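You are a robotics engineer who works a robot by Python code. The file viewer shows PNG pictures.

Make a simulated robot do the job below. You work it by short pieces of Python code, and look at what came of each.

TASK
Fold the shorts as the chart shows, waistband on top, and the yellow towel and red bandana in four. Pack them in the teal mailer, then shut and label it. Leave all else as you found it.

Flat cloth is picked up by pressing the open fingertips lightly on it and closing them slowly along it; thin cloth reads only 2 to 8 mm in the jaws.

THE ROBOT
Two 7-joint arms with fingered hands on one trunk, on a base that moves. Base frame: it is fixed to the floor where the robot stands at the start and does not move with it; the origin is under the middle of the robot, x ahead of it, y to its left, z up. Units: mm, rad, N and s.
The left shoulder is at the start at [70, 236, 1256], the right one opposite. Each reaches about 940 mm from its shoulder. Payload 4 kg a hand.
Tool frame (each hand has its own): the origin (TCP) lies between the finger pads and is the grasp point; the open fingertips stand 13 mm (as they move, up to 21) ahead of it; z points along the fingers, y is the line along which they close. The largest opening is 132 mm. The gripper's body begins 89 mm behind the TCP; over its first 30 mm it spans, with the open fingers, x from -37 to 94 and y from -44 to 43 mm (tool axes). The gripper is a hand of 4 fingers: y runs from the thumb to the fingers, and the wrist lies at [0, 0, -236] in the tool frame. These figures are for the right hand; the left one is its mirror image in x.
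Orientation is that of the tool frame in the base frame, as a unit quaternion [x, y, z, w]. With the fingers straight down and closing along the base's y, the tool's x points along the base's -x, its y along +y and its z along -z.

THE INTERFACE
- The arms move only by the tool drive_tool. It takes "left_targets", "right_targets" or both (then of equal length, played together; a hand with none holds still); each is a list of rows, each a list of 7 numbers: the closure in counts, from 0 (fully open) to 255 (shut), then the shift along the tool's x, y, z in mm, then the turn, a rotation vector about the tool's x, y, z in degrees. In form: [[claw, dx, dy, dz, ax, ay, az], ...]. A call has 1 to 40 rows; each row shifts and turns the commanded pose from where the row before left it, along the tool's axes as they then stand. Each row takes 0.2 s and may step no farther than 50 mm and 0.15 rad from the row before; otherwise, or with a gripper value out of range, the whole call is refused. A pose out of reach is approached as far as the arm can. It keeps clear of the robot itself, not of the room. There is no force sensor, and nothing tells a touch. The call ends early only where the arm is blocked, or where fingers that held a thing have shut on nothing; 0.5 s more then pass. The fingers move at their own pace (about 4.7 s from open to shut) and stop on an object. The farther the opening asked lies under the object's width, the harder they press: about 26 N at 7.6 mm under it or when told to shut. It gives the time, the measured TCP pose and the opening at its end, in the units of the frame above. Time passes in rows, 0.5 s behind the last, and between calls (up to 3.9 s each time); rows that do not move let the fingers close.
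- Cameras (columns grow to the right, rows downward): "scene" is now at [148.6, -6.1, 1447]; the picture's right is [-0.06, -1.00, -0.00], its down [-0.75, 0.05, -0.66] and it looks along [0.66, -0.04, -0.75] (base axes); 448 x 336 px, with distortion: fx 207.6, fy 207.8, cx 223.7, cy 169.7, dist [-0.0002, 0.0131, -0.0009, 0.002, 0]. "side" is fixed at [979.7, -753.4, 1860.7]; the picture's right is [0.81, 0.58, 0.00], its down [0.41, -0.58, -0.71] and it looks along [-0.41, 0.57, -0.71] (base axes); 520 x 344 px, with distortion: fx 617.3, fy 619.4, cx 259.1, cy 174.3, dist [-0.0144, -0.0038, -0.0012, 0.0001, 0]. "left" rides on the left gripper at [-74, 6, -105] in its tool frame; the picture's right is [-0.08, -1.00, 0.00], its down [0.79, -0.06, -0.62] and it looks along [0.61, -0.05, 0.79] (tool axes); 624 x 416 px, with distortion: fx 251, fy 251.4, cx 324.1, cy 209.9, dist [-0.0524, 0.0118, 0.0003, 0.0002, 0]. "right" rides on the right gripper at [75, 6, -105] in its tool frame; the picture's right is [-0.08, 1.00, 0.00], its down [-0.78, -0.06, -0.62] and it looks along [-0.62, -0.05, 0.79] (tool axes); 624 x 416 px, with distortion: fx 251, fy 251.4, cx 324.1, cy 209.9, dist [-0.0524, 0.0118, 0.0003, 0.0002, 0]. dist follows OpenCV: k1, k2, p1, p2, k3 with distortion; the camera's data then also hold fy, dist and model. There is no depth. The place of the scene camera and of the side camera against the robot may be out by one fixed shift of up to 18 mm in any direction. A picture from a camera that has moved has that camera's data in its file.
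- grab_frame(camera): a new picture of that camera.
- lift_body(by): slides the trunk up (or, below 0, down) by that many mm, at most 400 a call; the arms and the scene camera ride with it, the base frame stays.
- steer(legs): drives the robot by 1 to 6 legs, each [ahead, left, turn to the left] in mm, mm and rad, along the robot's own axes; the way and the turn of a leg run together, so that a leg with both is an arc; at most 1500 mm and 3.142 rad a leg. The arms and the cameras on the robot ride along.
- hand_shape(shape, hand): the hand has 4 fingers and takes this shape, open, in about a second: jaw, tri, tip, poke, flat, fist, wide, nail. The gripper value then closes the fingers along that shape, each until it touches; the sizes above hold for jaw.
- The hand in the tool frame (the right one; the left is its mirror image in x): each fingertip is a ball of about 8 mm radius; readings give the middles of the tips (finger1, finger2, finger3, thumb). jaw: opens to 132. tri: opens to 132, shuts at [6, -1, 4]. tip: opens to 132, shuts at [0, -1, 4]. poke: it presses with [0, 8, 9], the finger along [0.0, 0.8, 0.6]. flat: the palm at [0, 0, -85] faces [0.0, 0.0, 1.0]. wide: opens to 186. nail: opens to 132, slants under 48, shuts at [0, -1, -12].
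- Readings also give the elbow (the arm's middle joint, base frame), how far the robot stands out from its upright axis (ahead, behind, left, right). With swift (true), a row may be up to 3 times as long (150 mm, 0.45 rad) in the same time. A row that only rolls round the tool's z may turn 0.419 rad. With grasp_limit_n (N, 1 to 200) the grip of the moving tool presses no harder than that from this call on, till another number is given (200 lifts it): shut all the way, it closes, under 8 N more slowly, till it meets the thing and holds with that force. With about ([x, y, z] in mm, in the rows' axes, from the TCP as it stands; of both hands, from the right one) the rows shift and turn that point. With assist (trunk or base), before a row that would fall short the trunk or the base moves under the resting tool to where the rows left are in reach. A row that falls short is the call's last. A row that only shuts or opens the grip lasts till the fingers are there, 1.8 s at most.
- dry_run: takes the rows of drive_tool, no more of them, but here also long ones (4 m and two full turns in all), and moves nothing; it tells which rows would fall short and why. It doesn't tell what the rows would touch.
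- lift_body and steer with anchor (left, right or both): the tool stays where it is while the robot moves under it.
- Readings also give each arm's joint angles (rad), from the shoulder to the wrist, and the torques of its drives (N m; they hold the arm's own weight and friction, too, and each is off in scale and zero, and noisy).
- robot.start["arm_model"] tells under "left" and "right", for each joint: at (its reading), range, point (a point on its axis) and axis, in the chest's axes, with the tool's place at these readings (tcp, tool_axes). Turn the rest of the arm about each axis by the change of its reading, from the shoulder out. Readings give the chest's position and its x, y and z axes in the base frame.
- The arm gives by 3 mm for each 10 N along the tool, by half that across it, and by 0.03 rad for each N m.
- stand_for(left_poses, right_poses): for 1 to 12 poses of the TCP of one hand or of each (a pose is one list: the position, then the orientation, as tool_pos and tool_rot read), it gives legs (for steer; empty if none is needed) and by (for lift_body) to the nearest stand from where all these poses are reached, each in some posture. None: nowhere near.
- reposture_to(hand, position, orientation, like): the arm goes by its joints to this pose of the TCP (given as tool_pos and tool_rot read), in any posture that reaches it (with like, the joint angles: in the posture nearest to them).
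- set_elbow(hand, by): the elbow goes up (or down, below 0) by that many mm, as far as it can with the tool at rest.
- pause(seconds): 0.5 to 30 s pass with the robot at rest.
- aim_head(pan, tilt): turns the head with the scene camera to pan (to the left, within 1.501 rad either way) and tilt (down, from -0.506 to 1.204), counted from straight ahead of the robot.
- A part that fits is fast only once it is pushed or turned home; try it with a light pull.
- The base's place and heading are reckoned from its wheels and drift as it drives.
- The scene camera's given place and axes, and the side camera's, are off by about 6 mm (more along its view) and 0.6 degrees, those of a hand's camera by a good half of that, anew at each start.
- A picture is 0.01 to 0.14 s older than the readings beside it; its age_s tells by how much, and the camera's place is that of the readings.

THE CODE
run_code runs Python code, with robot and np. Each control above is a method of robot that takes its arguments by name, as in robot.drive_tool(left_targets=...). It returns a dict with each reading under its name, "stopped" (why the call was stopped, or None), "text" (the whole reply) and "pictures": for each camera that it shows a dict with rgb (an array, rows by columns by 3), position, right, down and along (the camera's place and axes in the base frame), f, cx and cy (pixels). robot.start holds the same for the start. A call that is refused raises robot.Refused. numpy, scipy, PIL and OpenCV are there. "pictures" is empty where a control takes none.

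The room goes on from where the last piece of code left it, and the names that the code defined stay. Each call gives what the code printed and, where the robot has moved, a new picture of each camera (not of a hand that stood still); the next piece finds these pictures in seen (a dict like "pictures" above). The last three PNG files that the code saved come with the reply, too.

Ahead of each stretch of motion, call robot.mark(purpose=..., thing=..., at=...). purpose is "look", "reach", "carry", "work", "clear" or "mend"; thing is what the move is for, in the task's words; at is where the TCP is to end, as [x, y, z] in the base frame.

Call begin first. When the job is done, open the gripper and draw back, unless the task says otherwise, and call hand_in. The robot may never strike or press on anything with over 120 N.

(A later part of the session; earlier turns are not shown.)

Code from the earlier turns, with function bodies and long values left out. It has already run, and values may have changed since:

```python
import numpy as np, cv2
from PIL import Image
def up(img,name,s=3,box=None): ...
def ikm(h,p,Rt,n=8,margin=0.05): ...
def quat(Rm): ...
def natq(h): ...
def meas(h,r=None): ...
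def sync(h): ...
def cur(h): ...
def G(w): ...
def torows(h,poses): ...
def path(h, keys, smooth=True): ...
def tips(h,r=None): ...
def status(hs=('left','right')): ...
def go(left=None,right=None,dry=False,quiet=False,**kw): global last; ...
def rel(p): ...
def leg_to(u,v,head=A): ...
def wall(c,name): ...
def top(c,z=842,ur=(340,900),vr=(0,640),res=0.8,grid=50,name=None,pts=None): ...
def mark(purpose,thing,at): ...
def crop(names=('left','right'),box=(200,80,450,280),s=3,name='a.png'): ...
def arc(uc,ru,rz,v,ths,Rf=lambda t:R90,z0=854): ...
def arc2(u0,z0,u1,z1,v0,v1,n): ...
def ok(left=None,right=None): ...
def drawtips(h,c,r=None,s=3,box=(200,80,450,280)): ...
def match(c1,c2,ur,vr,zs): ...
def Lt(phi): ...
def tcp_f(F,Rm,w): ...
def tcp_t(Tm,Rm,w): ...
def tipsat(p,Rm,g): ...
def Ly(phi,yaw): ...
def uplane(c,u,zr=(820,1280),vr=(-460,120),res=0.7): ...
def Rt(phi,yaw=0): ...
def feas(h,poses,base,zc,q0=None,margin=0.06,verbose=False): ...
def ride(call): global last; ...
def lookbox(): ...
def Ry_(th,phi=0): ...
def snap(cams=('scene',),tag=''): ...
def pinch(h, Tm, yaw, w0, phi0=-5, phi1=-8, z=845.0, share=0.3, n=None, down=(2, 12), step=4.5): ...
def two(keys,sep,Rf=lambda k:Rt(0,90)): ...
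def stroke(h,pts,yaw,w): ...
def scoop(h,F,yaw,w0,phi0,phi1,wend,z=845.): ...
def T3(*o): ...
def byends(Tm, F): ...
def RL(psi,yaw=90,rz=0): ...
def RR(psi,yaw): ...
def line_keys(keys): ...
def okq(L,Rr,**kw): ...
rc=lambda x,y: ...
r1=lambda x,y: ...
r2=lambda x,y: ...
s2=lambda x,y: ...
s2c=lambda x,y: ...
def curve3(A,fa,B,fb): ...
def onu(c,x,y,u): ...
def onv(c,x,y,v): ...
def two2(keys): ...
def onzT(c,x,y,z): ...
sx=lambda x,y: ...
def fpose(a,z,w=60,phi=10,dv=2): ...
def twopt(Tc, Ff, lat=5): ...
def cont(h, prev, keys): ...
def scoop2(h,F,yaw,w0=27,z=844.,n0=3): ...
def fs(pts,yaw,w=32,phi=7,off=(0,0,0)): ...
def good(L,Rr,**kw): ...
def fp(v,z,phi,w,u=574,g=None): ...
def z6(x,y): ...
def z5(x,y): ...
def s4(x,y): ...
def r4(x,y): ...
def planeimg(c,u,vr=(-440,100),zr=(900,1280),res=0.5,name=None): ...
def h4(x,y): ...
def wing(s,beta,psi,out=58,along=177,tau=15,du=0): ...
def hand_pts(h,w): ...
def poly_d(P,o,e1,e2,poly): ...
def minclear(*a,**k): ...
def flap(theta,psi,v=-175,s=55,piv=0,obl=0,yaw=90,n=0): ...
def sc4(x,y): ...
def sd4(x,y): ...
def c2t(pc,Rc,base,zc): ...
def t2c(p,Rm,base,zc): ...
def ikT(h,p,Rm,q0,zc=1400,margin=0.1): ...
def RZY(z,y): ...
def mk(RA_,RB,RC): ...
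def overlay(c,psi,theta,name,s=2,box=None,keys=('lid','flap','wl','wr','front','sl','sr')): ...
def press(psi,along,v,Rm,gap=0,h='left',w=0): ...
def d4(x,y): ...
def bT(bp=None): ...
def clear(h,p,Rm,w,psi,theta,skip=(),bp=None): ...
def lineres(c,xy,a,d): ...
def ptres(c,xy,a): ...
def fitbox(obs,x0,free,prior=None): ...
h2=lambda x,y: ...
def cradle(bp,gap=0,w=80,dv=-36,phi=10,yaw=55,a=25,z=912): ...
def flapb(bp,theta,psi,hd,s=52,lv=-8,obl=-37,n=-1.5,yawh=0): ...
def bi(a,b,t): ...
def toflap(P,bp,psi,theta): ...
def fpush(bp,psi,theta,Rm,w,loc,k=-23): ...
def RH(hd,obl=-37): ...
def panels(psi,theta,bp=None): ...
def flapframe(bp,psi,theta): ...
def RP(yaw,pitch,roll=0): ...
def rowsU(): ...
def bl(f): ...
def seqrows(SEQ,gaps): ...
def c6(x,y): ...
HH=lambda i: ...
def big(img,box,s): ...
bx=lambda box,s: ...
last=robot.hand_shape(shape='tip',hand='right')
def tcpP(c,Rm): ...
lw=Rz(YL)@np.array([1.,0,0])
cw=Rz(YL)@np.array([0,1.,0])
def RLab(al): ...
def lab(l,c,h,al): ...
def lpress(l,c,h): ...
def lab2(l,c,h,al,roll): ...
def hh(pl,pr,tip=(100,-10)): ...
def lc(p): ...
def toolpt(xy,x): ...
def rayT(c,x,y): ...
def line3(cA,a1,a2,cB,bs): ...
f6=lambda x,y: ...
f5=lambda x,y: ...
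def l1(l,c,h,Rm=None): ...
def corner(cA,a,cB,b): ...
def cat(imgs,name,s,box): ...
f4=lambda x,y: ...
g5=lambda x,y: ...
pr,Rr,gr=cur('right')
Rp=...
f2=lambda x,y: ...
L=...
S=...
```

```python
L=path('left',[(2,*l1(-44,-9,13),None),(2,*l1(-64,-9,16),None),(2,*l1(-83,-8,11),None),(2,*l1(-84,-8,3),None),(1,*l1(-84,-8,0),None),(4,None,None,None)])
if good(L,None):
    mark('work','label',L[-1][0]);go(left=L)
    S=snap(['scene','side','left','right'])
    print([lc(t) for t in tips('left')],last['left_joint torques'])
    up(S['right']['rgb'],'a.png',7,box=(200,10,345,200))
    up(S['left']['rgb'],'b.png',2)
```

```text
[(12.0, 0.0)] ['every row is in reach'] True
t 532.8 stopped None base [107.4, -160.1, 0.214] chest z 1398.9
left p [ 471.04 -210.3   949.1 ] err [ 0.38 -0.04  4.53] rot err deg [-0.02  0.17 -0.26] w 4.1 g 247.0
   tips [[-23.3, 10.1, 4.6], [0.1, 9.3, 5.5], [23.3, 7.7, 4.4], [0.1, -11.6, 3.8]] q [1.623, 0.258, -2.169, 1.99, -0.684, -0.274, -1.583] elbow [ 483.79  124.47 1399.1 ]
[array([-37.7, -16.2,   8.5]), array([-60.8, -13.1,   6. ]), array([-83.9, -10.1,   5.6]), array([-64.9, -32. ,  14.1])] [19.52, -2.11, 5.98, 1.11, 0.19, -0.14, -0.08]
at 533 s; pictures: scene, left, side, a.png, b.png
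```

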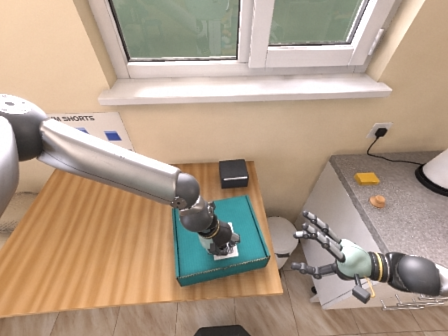

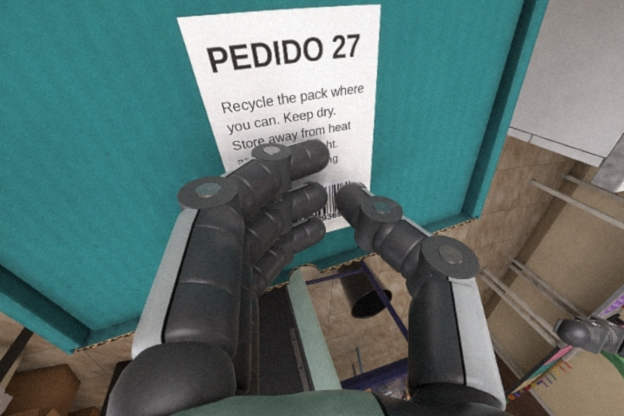

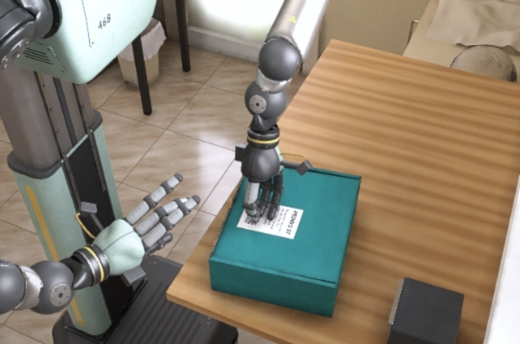

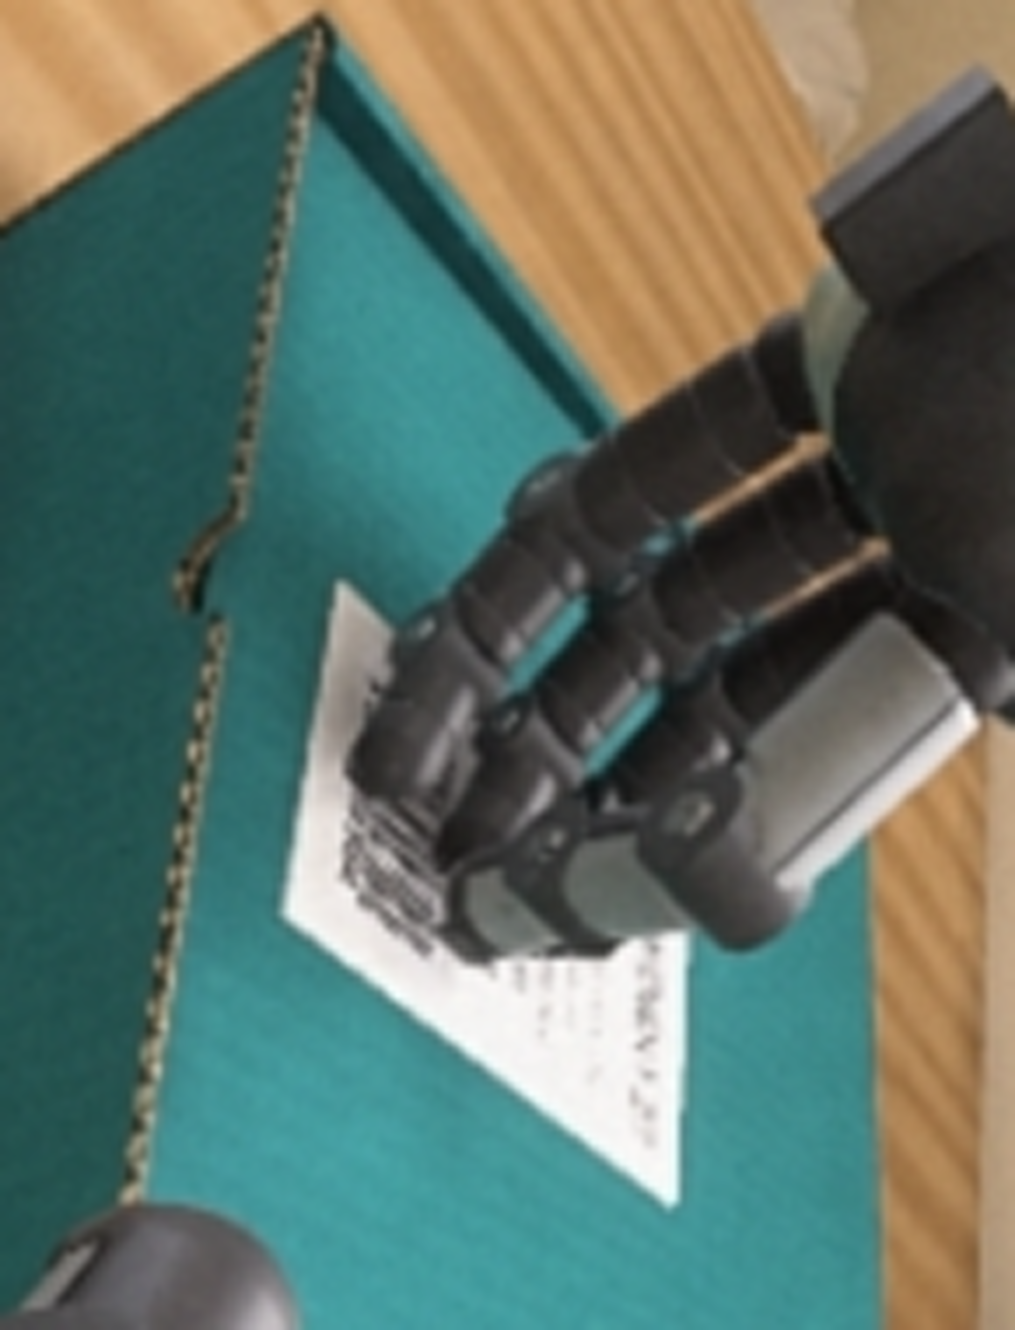

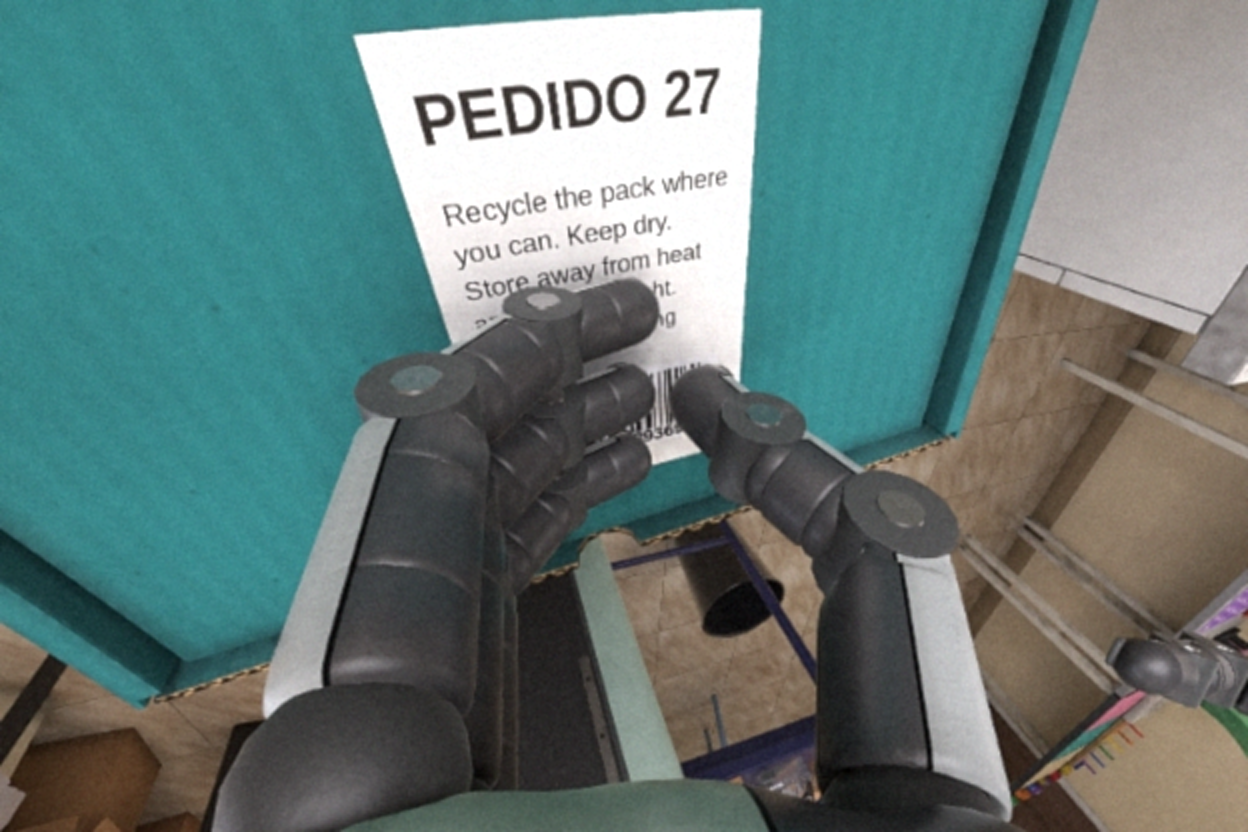

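```python
L=path('left',[(2,*l1(-84,-7,14),None),(3,*l1(-88,12,55),G(18))])
if good(L,None):
    mark('clear','label',L[-1][0]);go(left=L)
    S=snap(['scene','side','left','right'])
    up(S['right']['rgb'],'a.png',5,box=(140,0,345,240))
    up(S['left']['rgb'],'b.png',2)
    up(S['side']['rgb'],'c.png',5,box=(195,150,375,330))
```

```text
[(18.9, 0.0)] ['every row is in reach'] True
t 534.3 stopped None base [107.4, -160.1, 0.214] chest z 1398.7
left p [ 463.7  -191.19  999.6 ] err [0.31 0.02 0.03] rot err deg [-0.07 -0.03 -0.1 ] w 16.4 g 220.0
   tips [[-22.7, 17.3, 6.4], [-0.1, 17.2, 5.5], [23.5, 17.2, 5.6], [0.7, -19.3, 4.0]] q [1.73, 0.339, -2.121, 2.131, -0.754, -0.244, -1.51] elbow [ 476.11  150.8  1435.9 ]
at 534 s; pictures: scene, left, side, a.png, b.png, c.png
```

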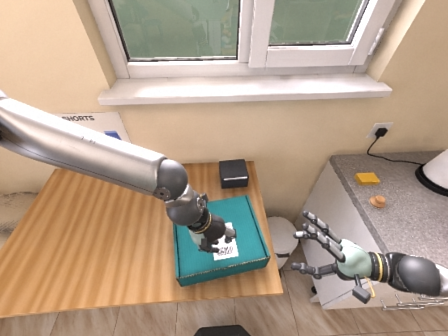

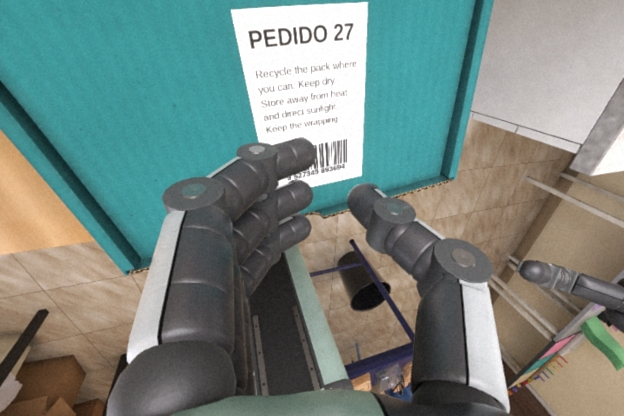

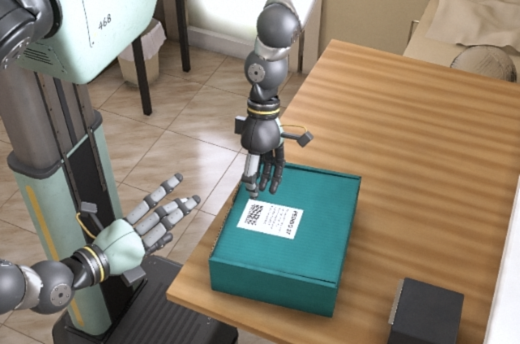

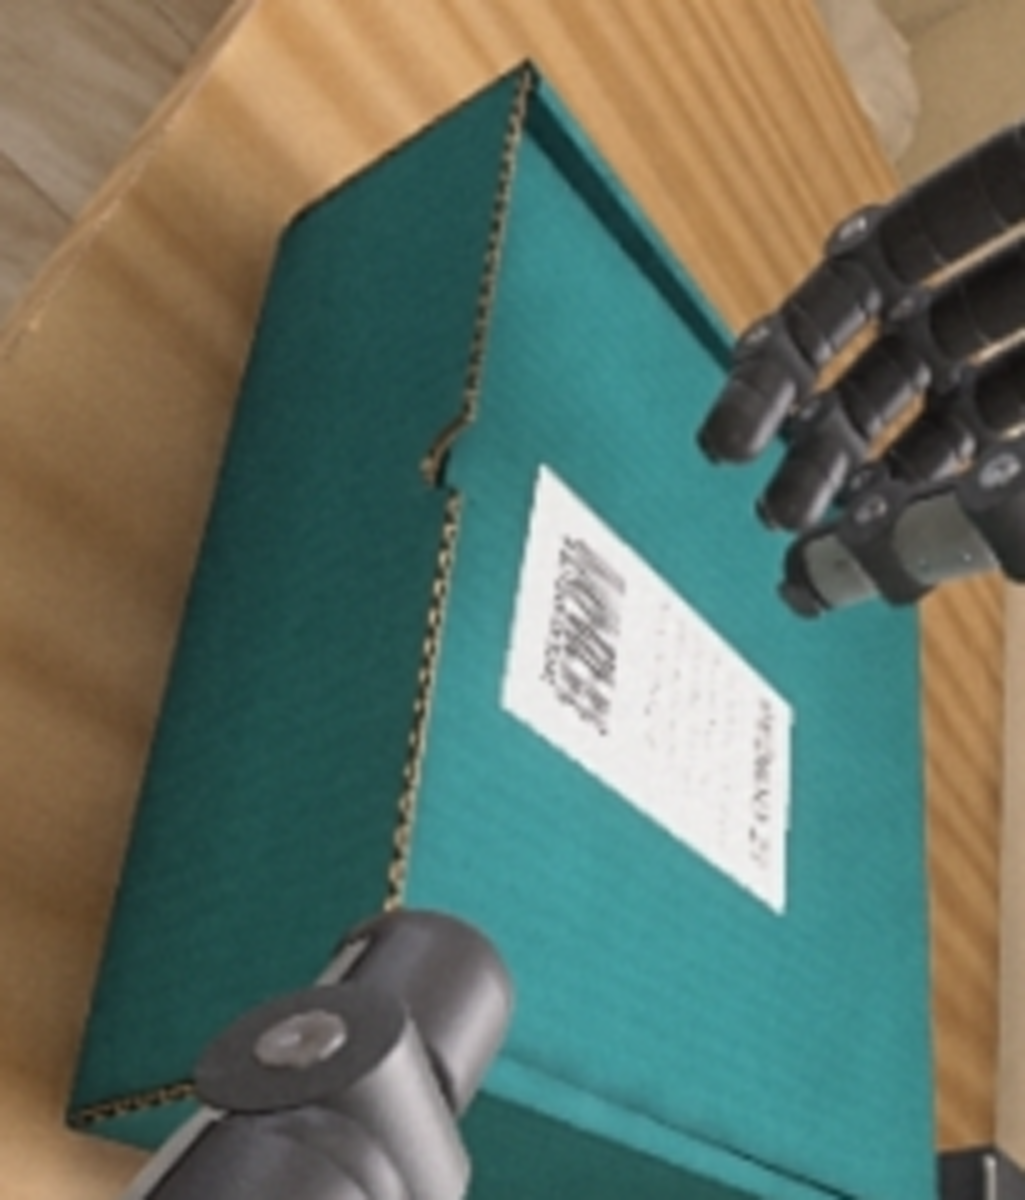

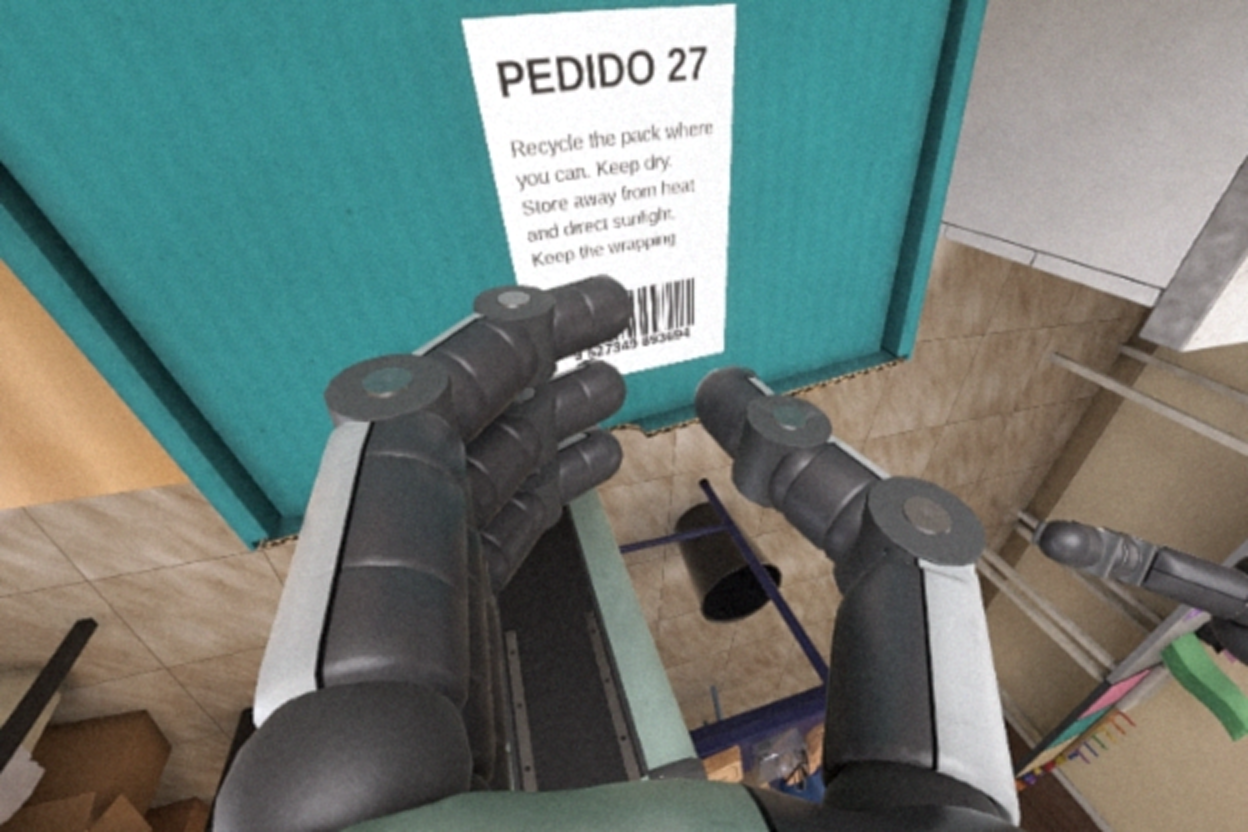

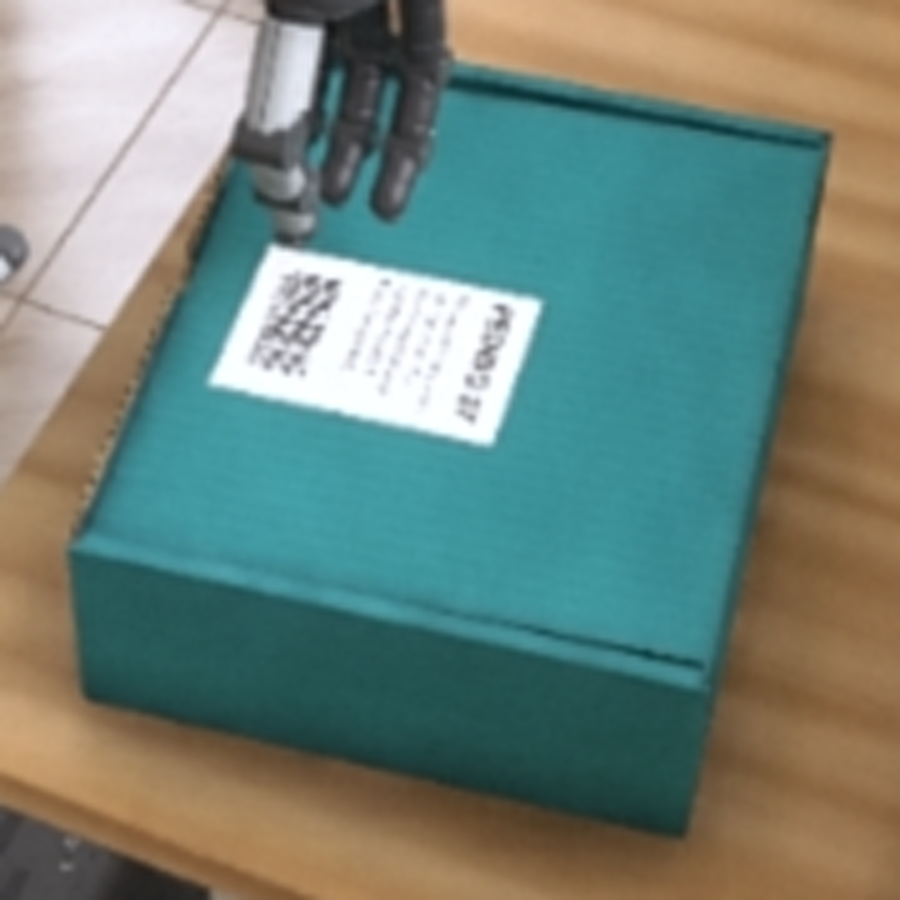

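```python
pl,Rl,gl=cur('left');pr,Rr,gr=cur('right')
L=path('left',[(5,pl+[-8,70,50],None,G(46)),(11,np.array([450,150,1085.]),Rt(30,-10),G(108)),(4,np.array([445,185,1088.]),None,0)])
Rp=path('right',[(10,pr+[0,-25,15],None,0),(10,None,None,None)])
print([minclear('left',p,Rm,132*(1-g/255),90,90) for p,Rm,g in L][::3])
if good(L,Rp):
    mark('clear','teal mailer',L[-1][0]);go(left=L,right=Rp)
    S=snap(['scene','side','left','right'])
    up(S['scene']['rgb'],'a.png',3)
    Image.fromarray(np.vstack([cv2.resize(x,None,fx=2,fy=2,interpolation=cv2.INTER_CUBIC) for x in (robot.start['pictures']['side']['rgb'],S['side']['rgb'])])).save('b.png')
    up(robot.start['pictures']['scene']['rgb'],'c.png',3)
```

```text
[('lid', (52.3, 'ftip')), ('lid', (81.0, 'ftip')), ('sl', (95.2, 'ftip')), ('sl', (133.5, 'ftip')), ('sl', (178.8, 'ttip')), ('table', (201.2, 'ftip')), ('table', (199.4, 'ftip'))]
[(29.8, 1.5), (4.4, 0.0)] ['every row is in reach'] True
t 539.5 stopped None base [107.4, -160.1, 0.214] chest z 1400.2
left p [ 445.64  185.88 1087.6 ] err [ 0.64  0.88 -0.4 ] rot err deg [-0.03 -0.07  0.12] w 131.9 g 0.0
   tips [[-23.2, 74.1, 6.3], [-0.2, 73.8, 5.7], [23.4, 74.1, 5.8], [0.6, -76.2, 4.3]] q [1.979, 1.508, -2.098, 1.979, -1.29, 0.475, -2.822] elbow [ 190.82  404.73 1404.9 ]
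right p [ 393.55 -405.16 1085.  ] err [ 0.94  0.01 -1.08] rot err deg [0.08 0.19 0.07] w 131.9 g 0.0
   tips [[22.8, 101.9, -12.7], [0.3, 72.9, 5.4], [-22.3, 102.0, -12.5], [-0.2, -75.9, 3.8]] q [-0.682, 0.682, 0.569, 2.135, -1.216, 0.571, 0.703] elbow [   2.96 -645.35 1182.9 ]
at 540 s; pictures: scene, right, left, side, a.png, b.png, c.png
```

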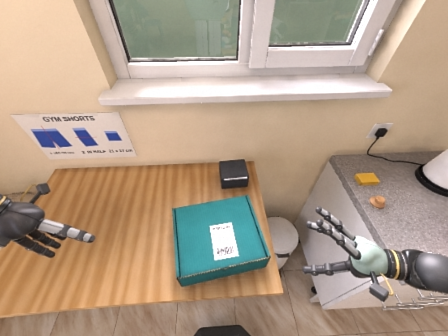

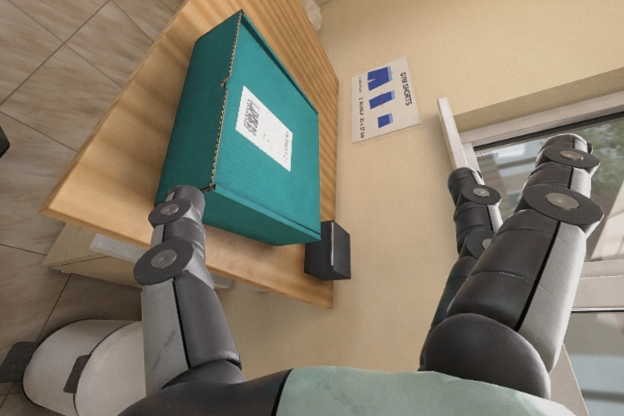

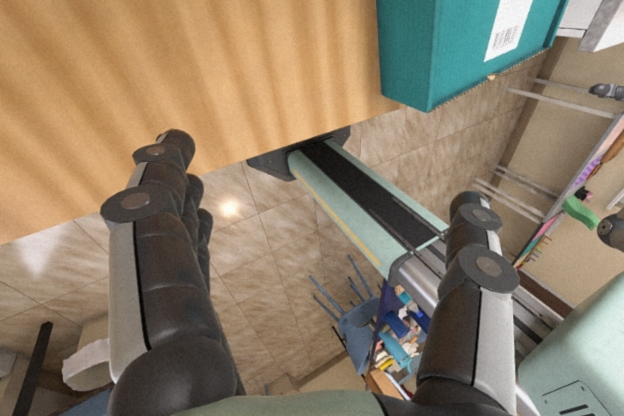

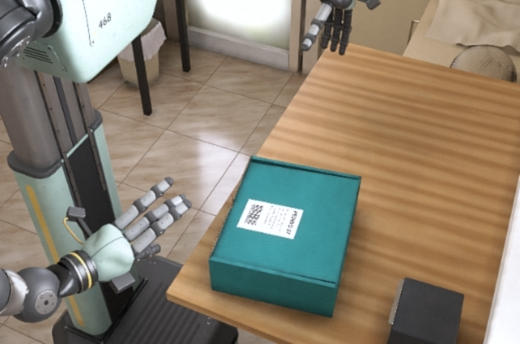

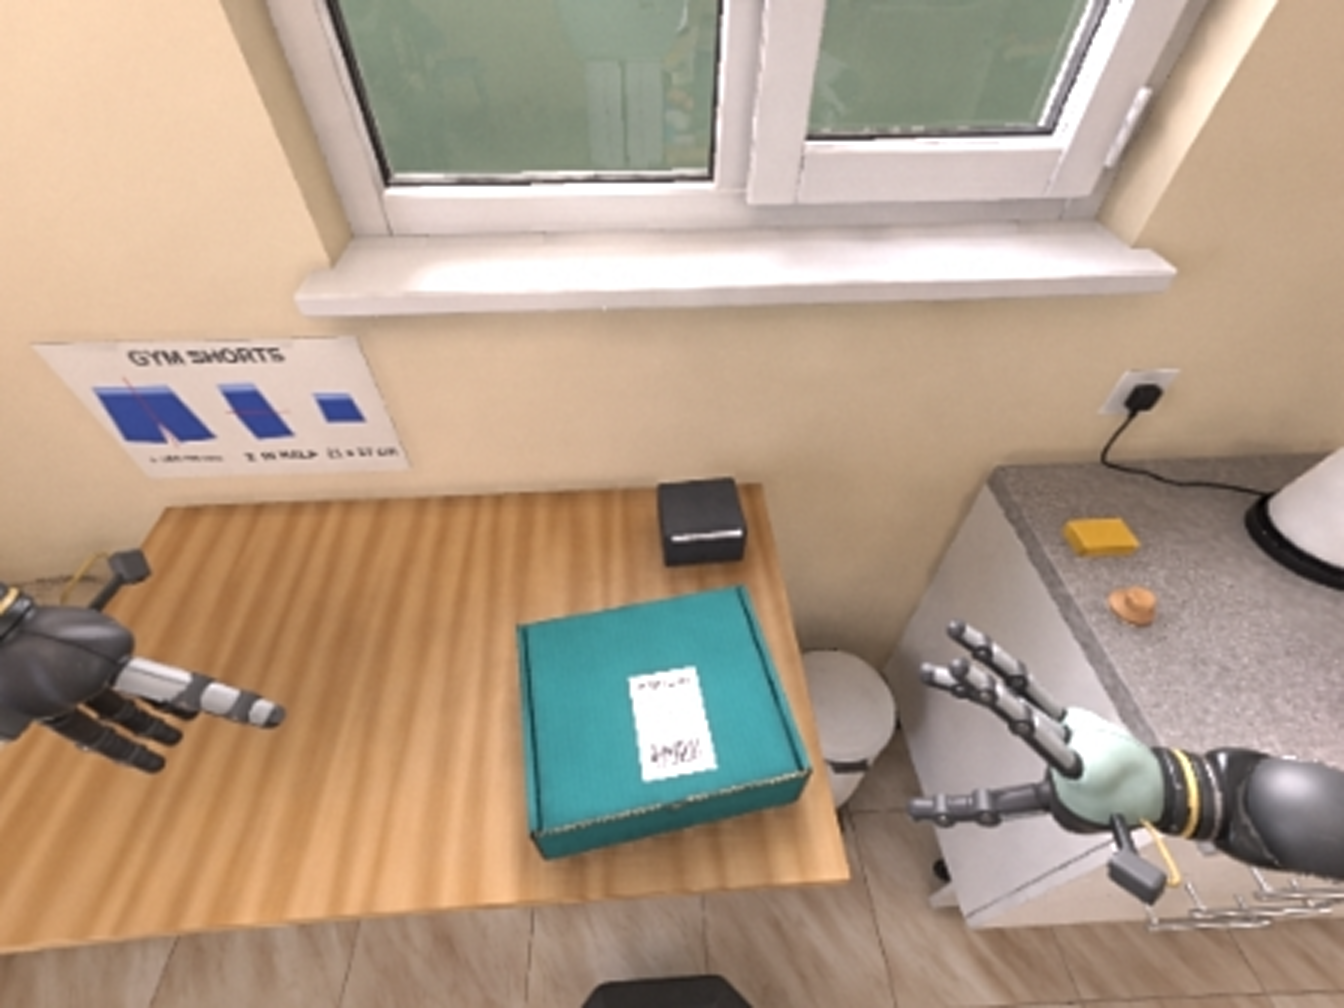

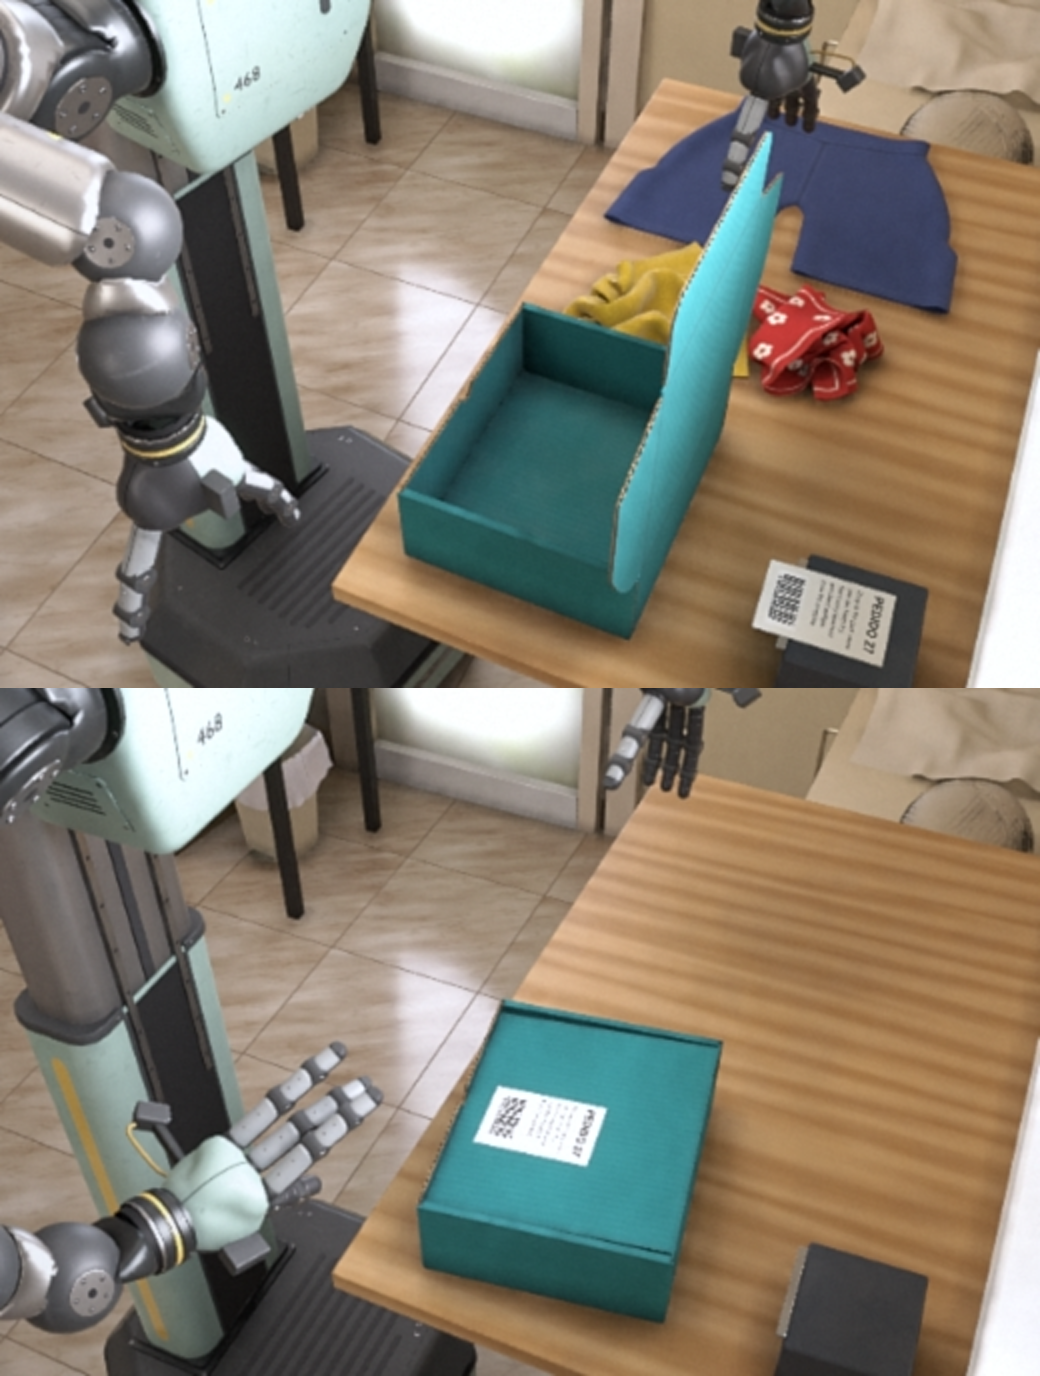

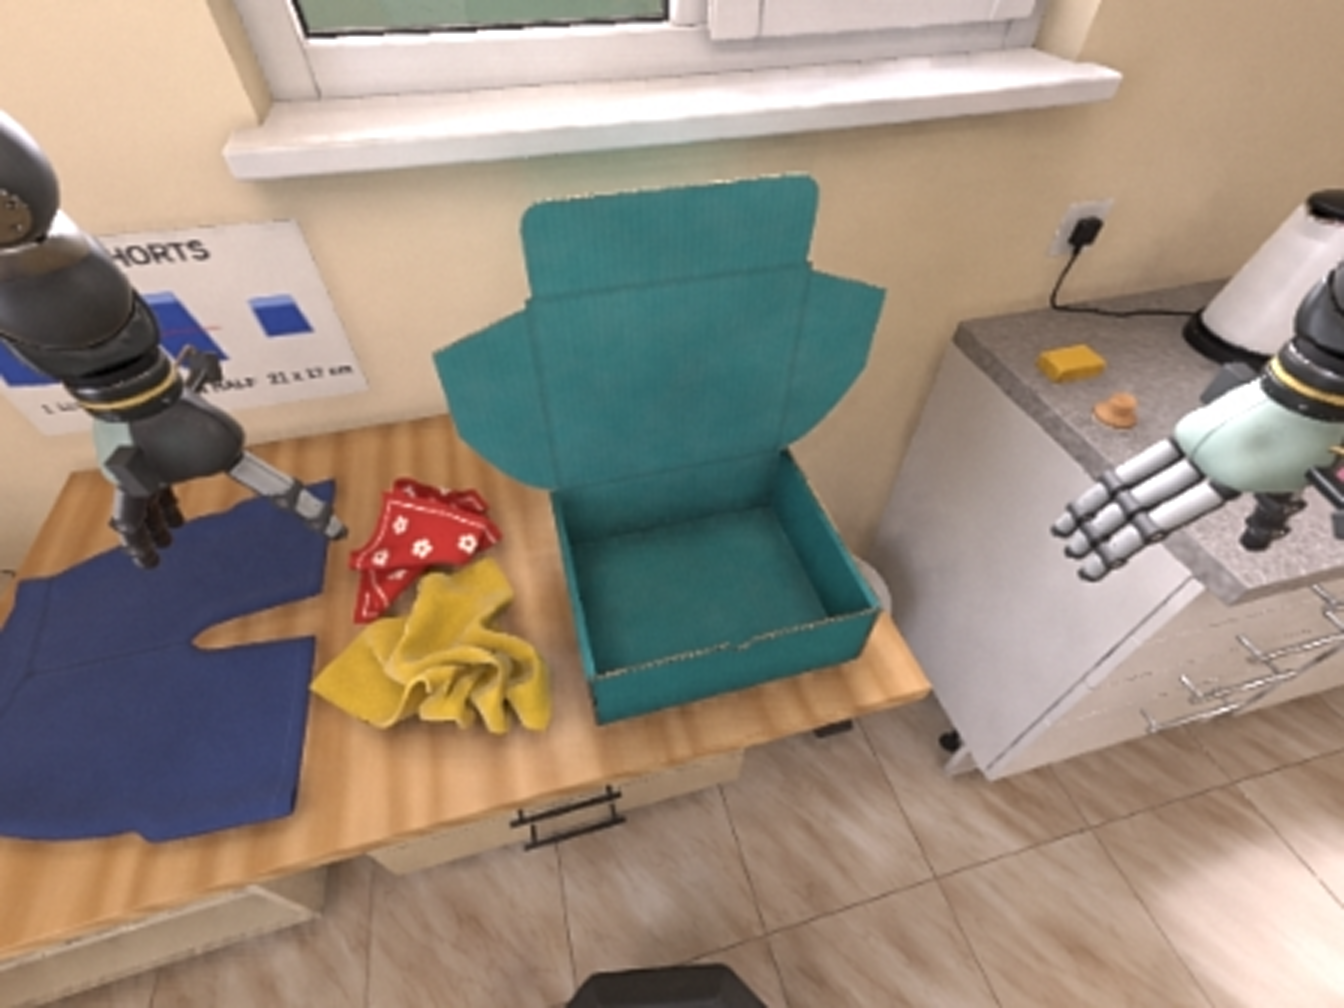

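```python
c0=robot.start['pictures']['side'];c1=S['side']
def pose(c,fr,fl):
    a=onzT(c,fr[0]/2,fr[1]/2,941)[:2];b=onzT(c,fl[0]/2,fl[1]/2,941)[:2];d=(b-a)/np.linalg.norm(b-a);n=np.array([d[1],-d[0]])
    return (a+b)/2+n*120,np.degrees(np.arctan2(n[1],n[0])),np.linalg.norm(b-a)
p0=pose(c0,(400,492),(525,305));p1=pose(c1,(420,515),(503,313));print(p0,p1,np.linalg.norm(p0[0]-p1[0]))
S=snap(['scene','side','left','right'])
up(S['right']['rgb'],'a.png',5,box=(140,0,345,260))
up(S['left']['rgb'],'b.png',5,box=(360,0,600,130))
```

```text
(array([ 531.73, -179.34]), np.float64(-0.9504605076835417), np.float64(283.3389842573733)) (array([ 536.84, -178.36]), np.float64(8.475426828785118), np.float64(281.5750344046858)) 5.198599206093203
at 540 s; pictures: a.png, b.png
```

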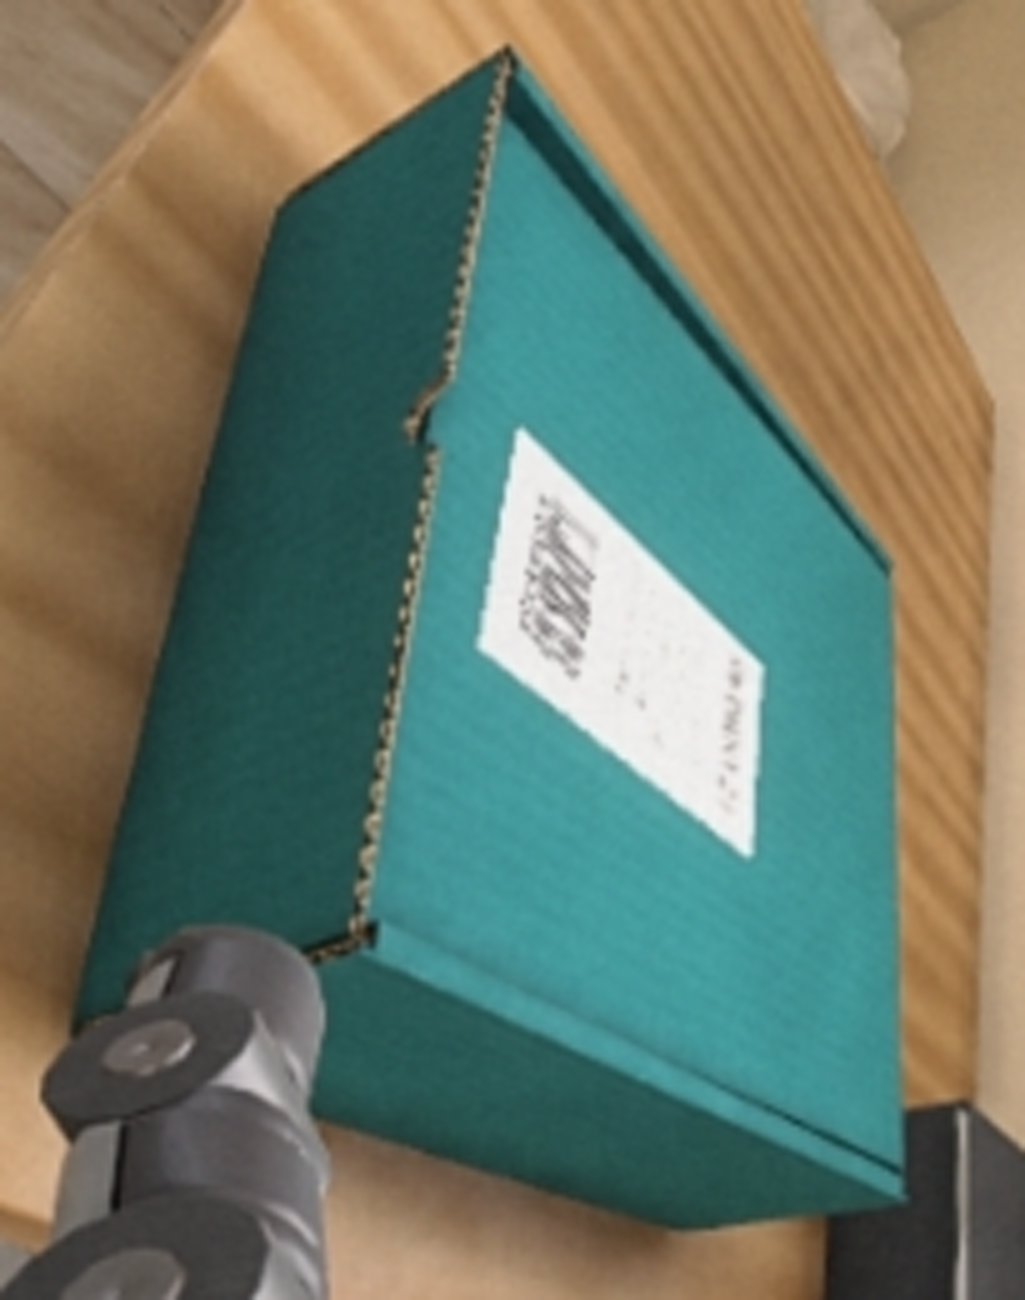

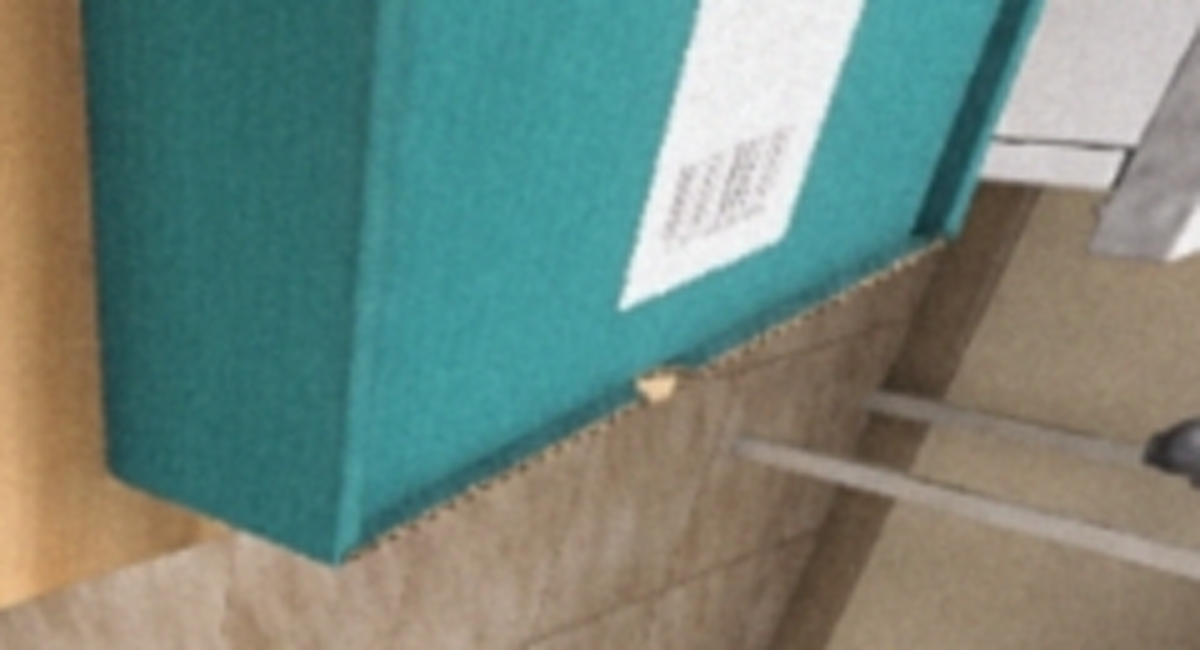

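Request:
hand_in()

```text
Handed in.
```

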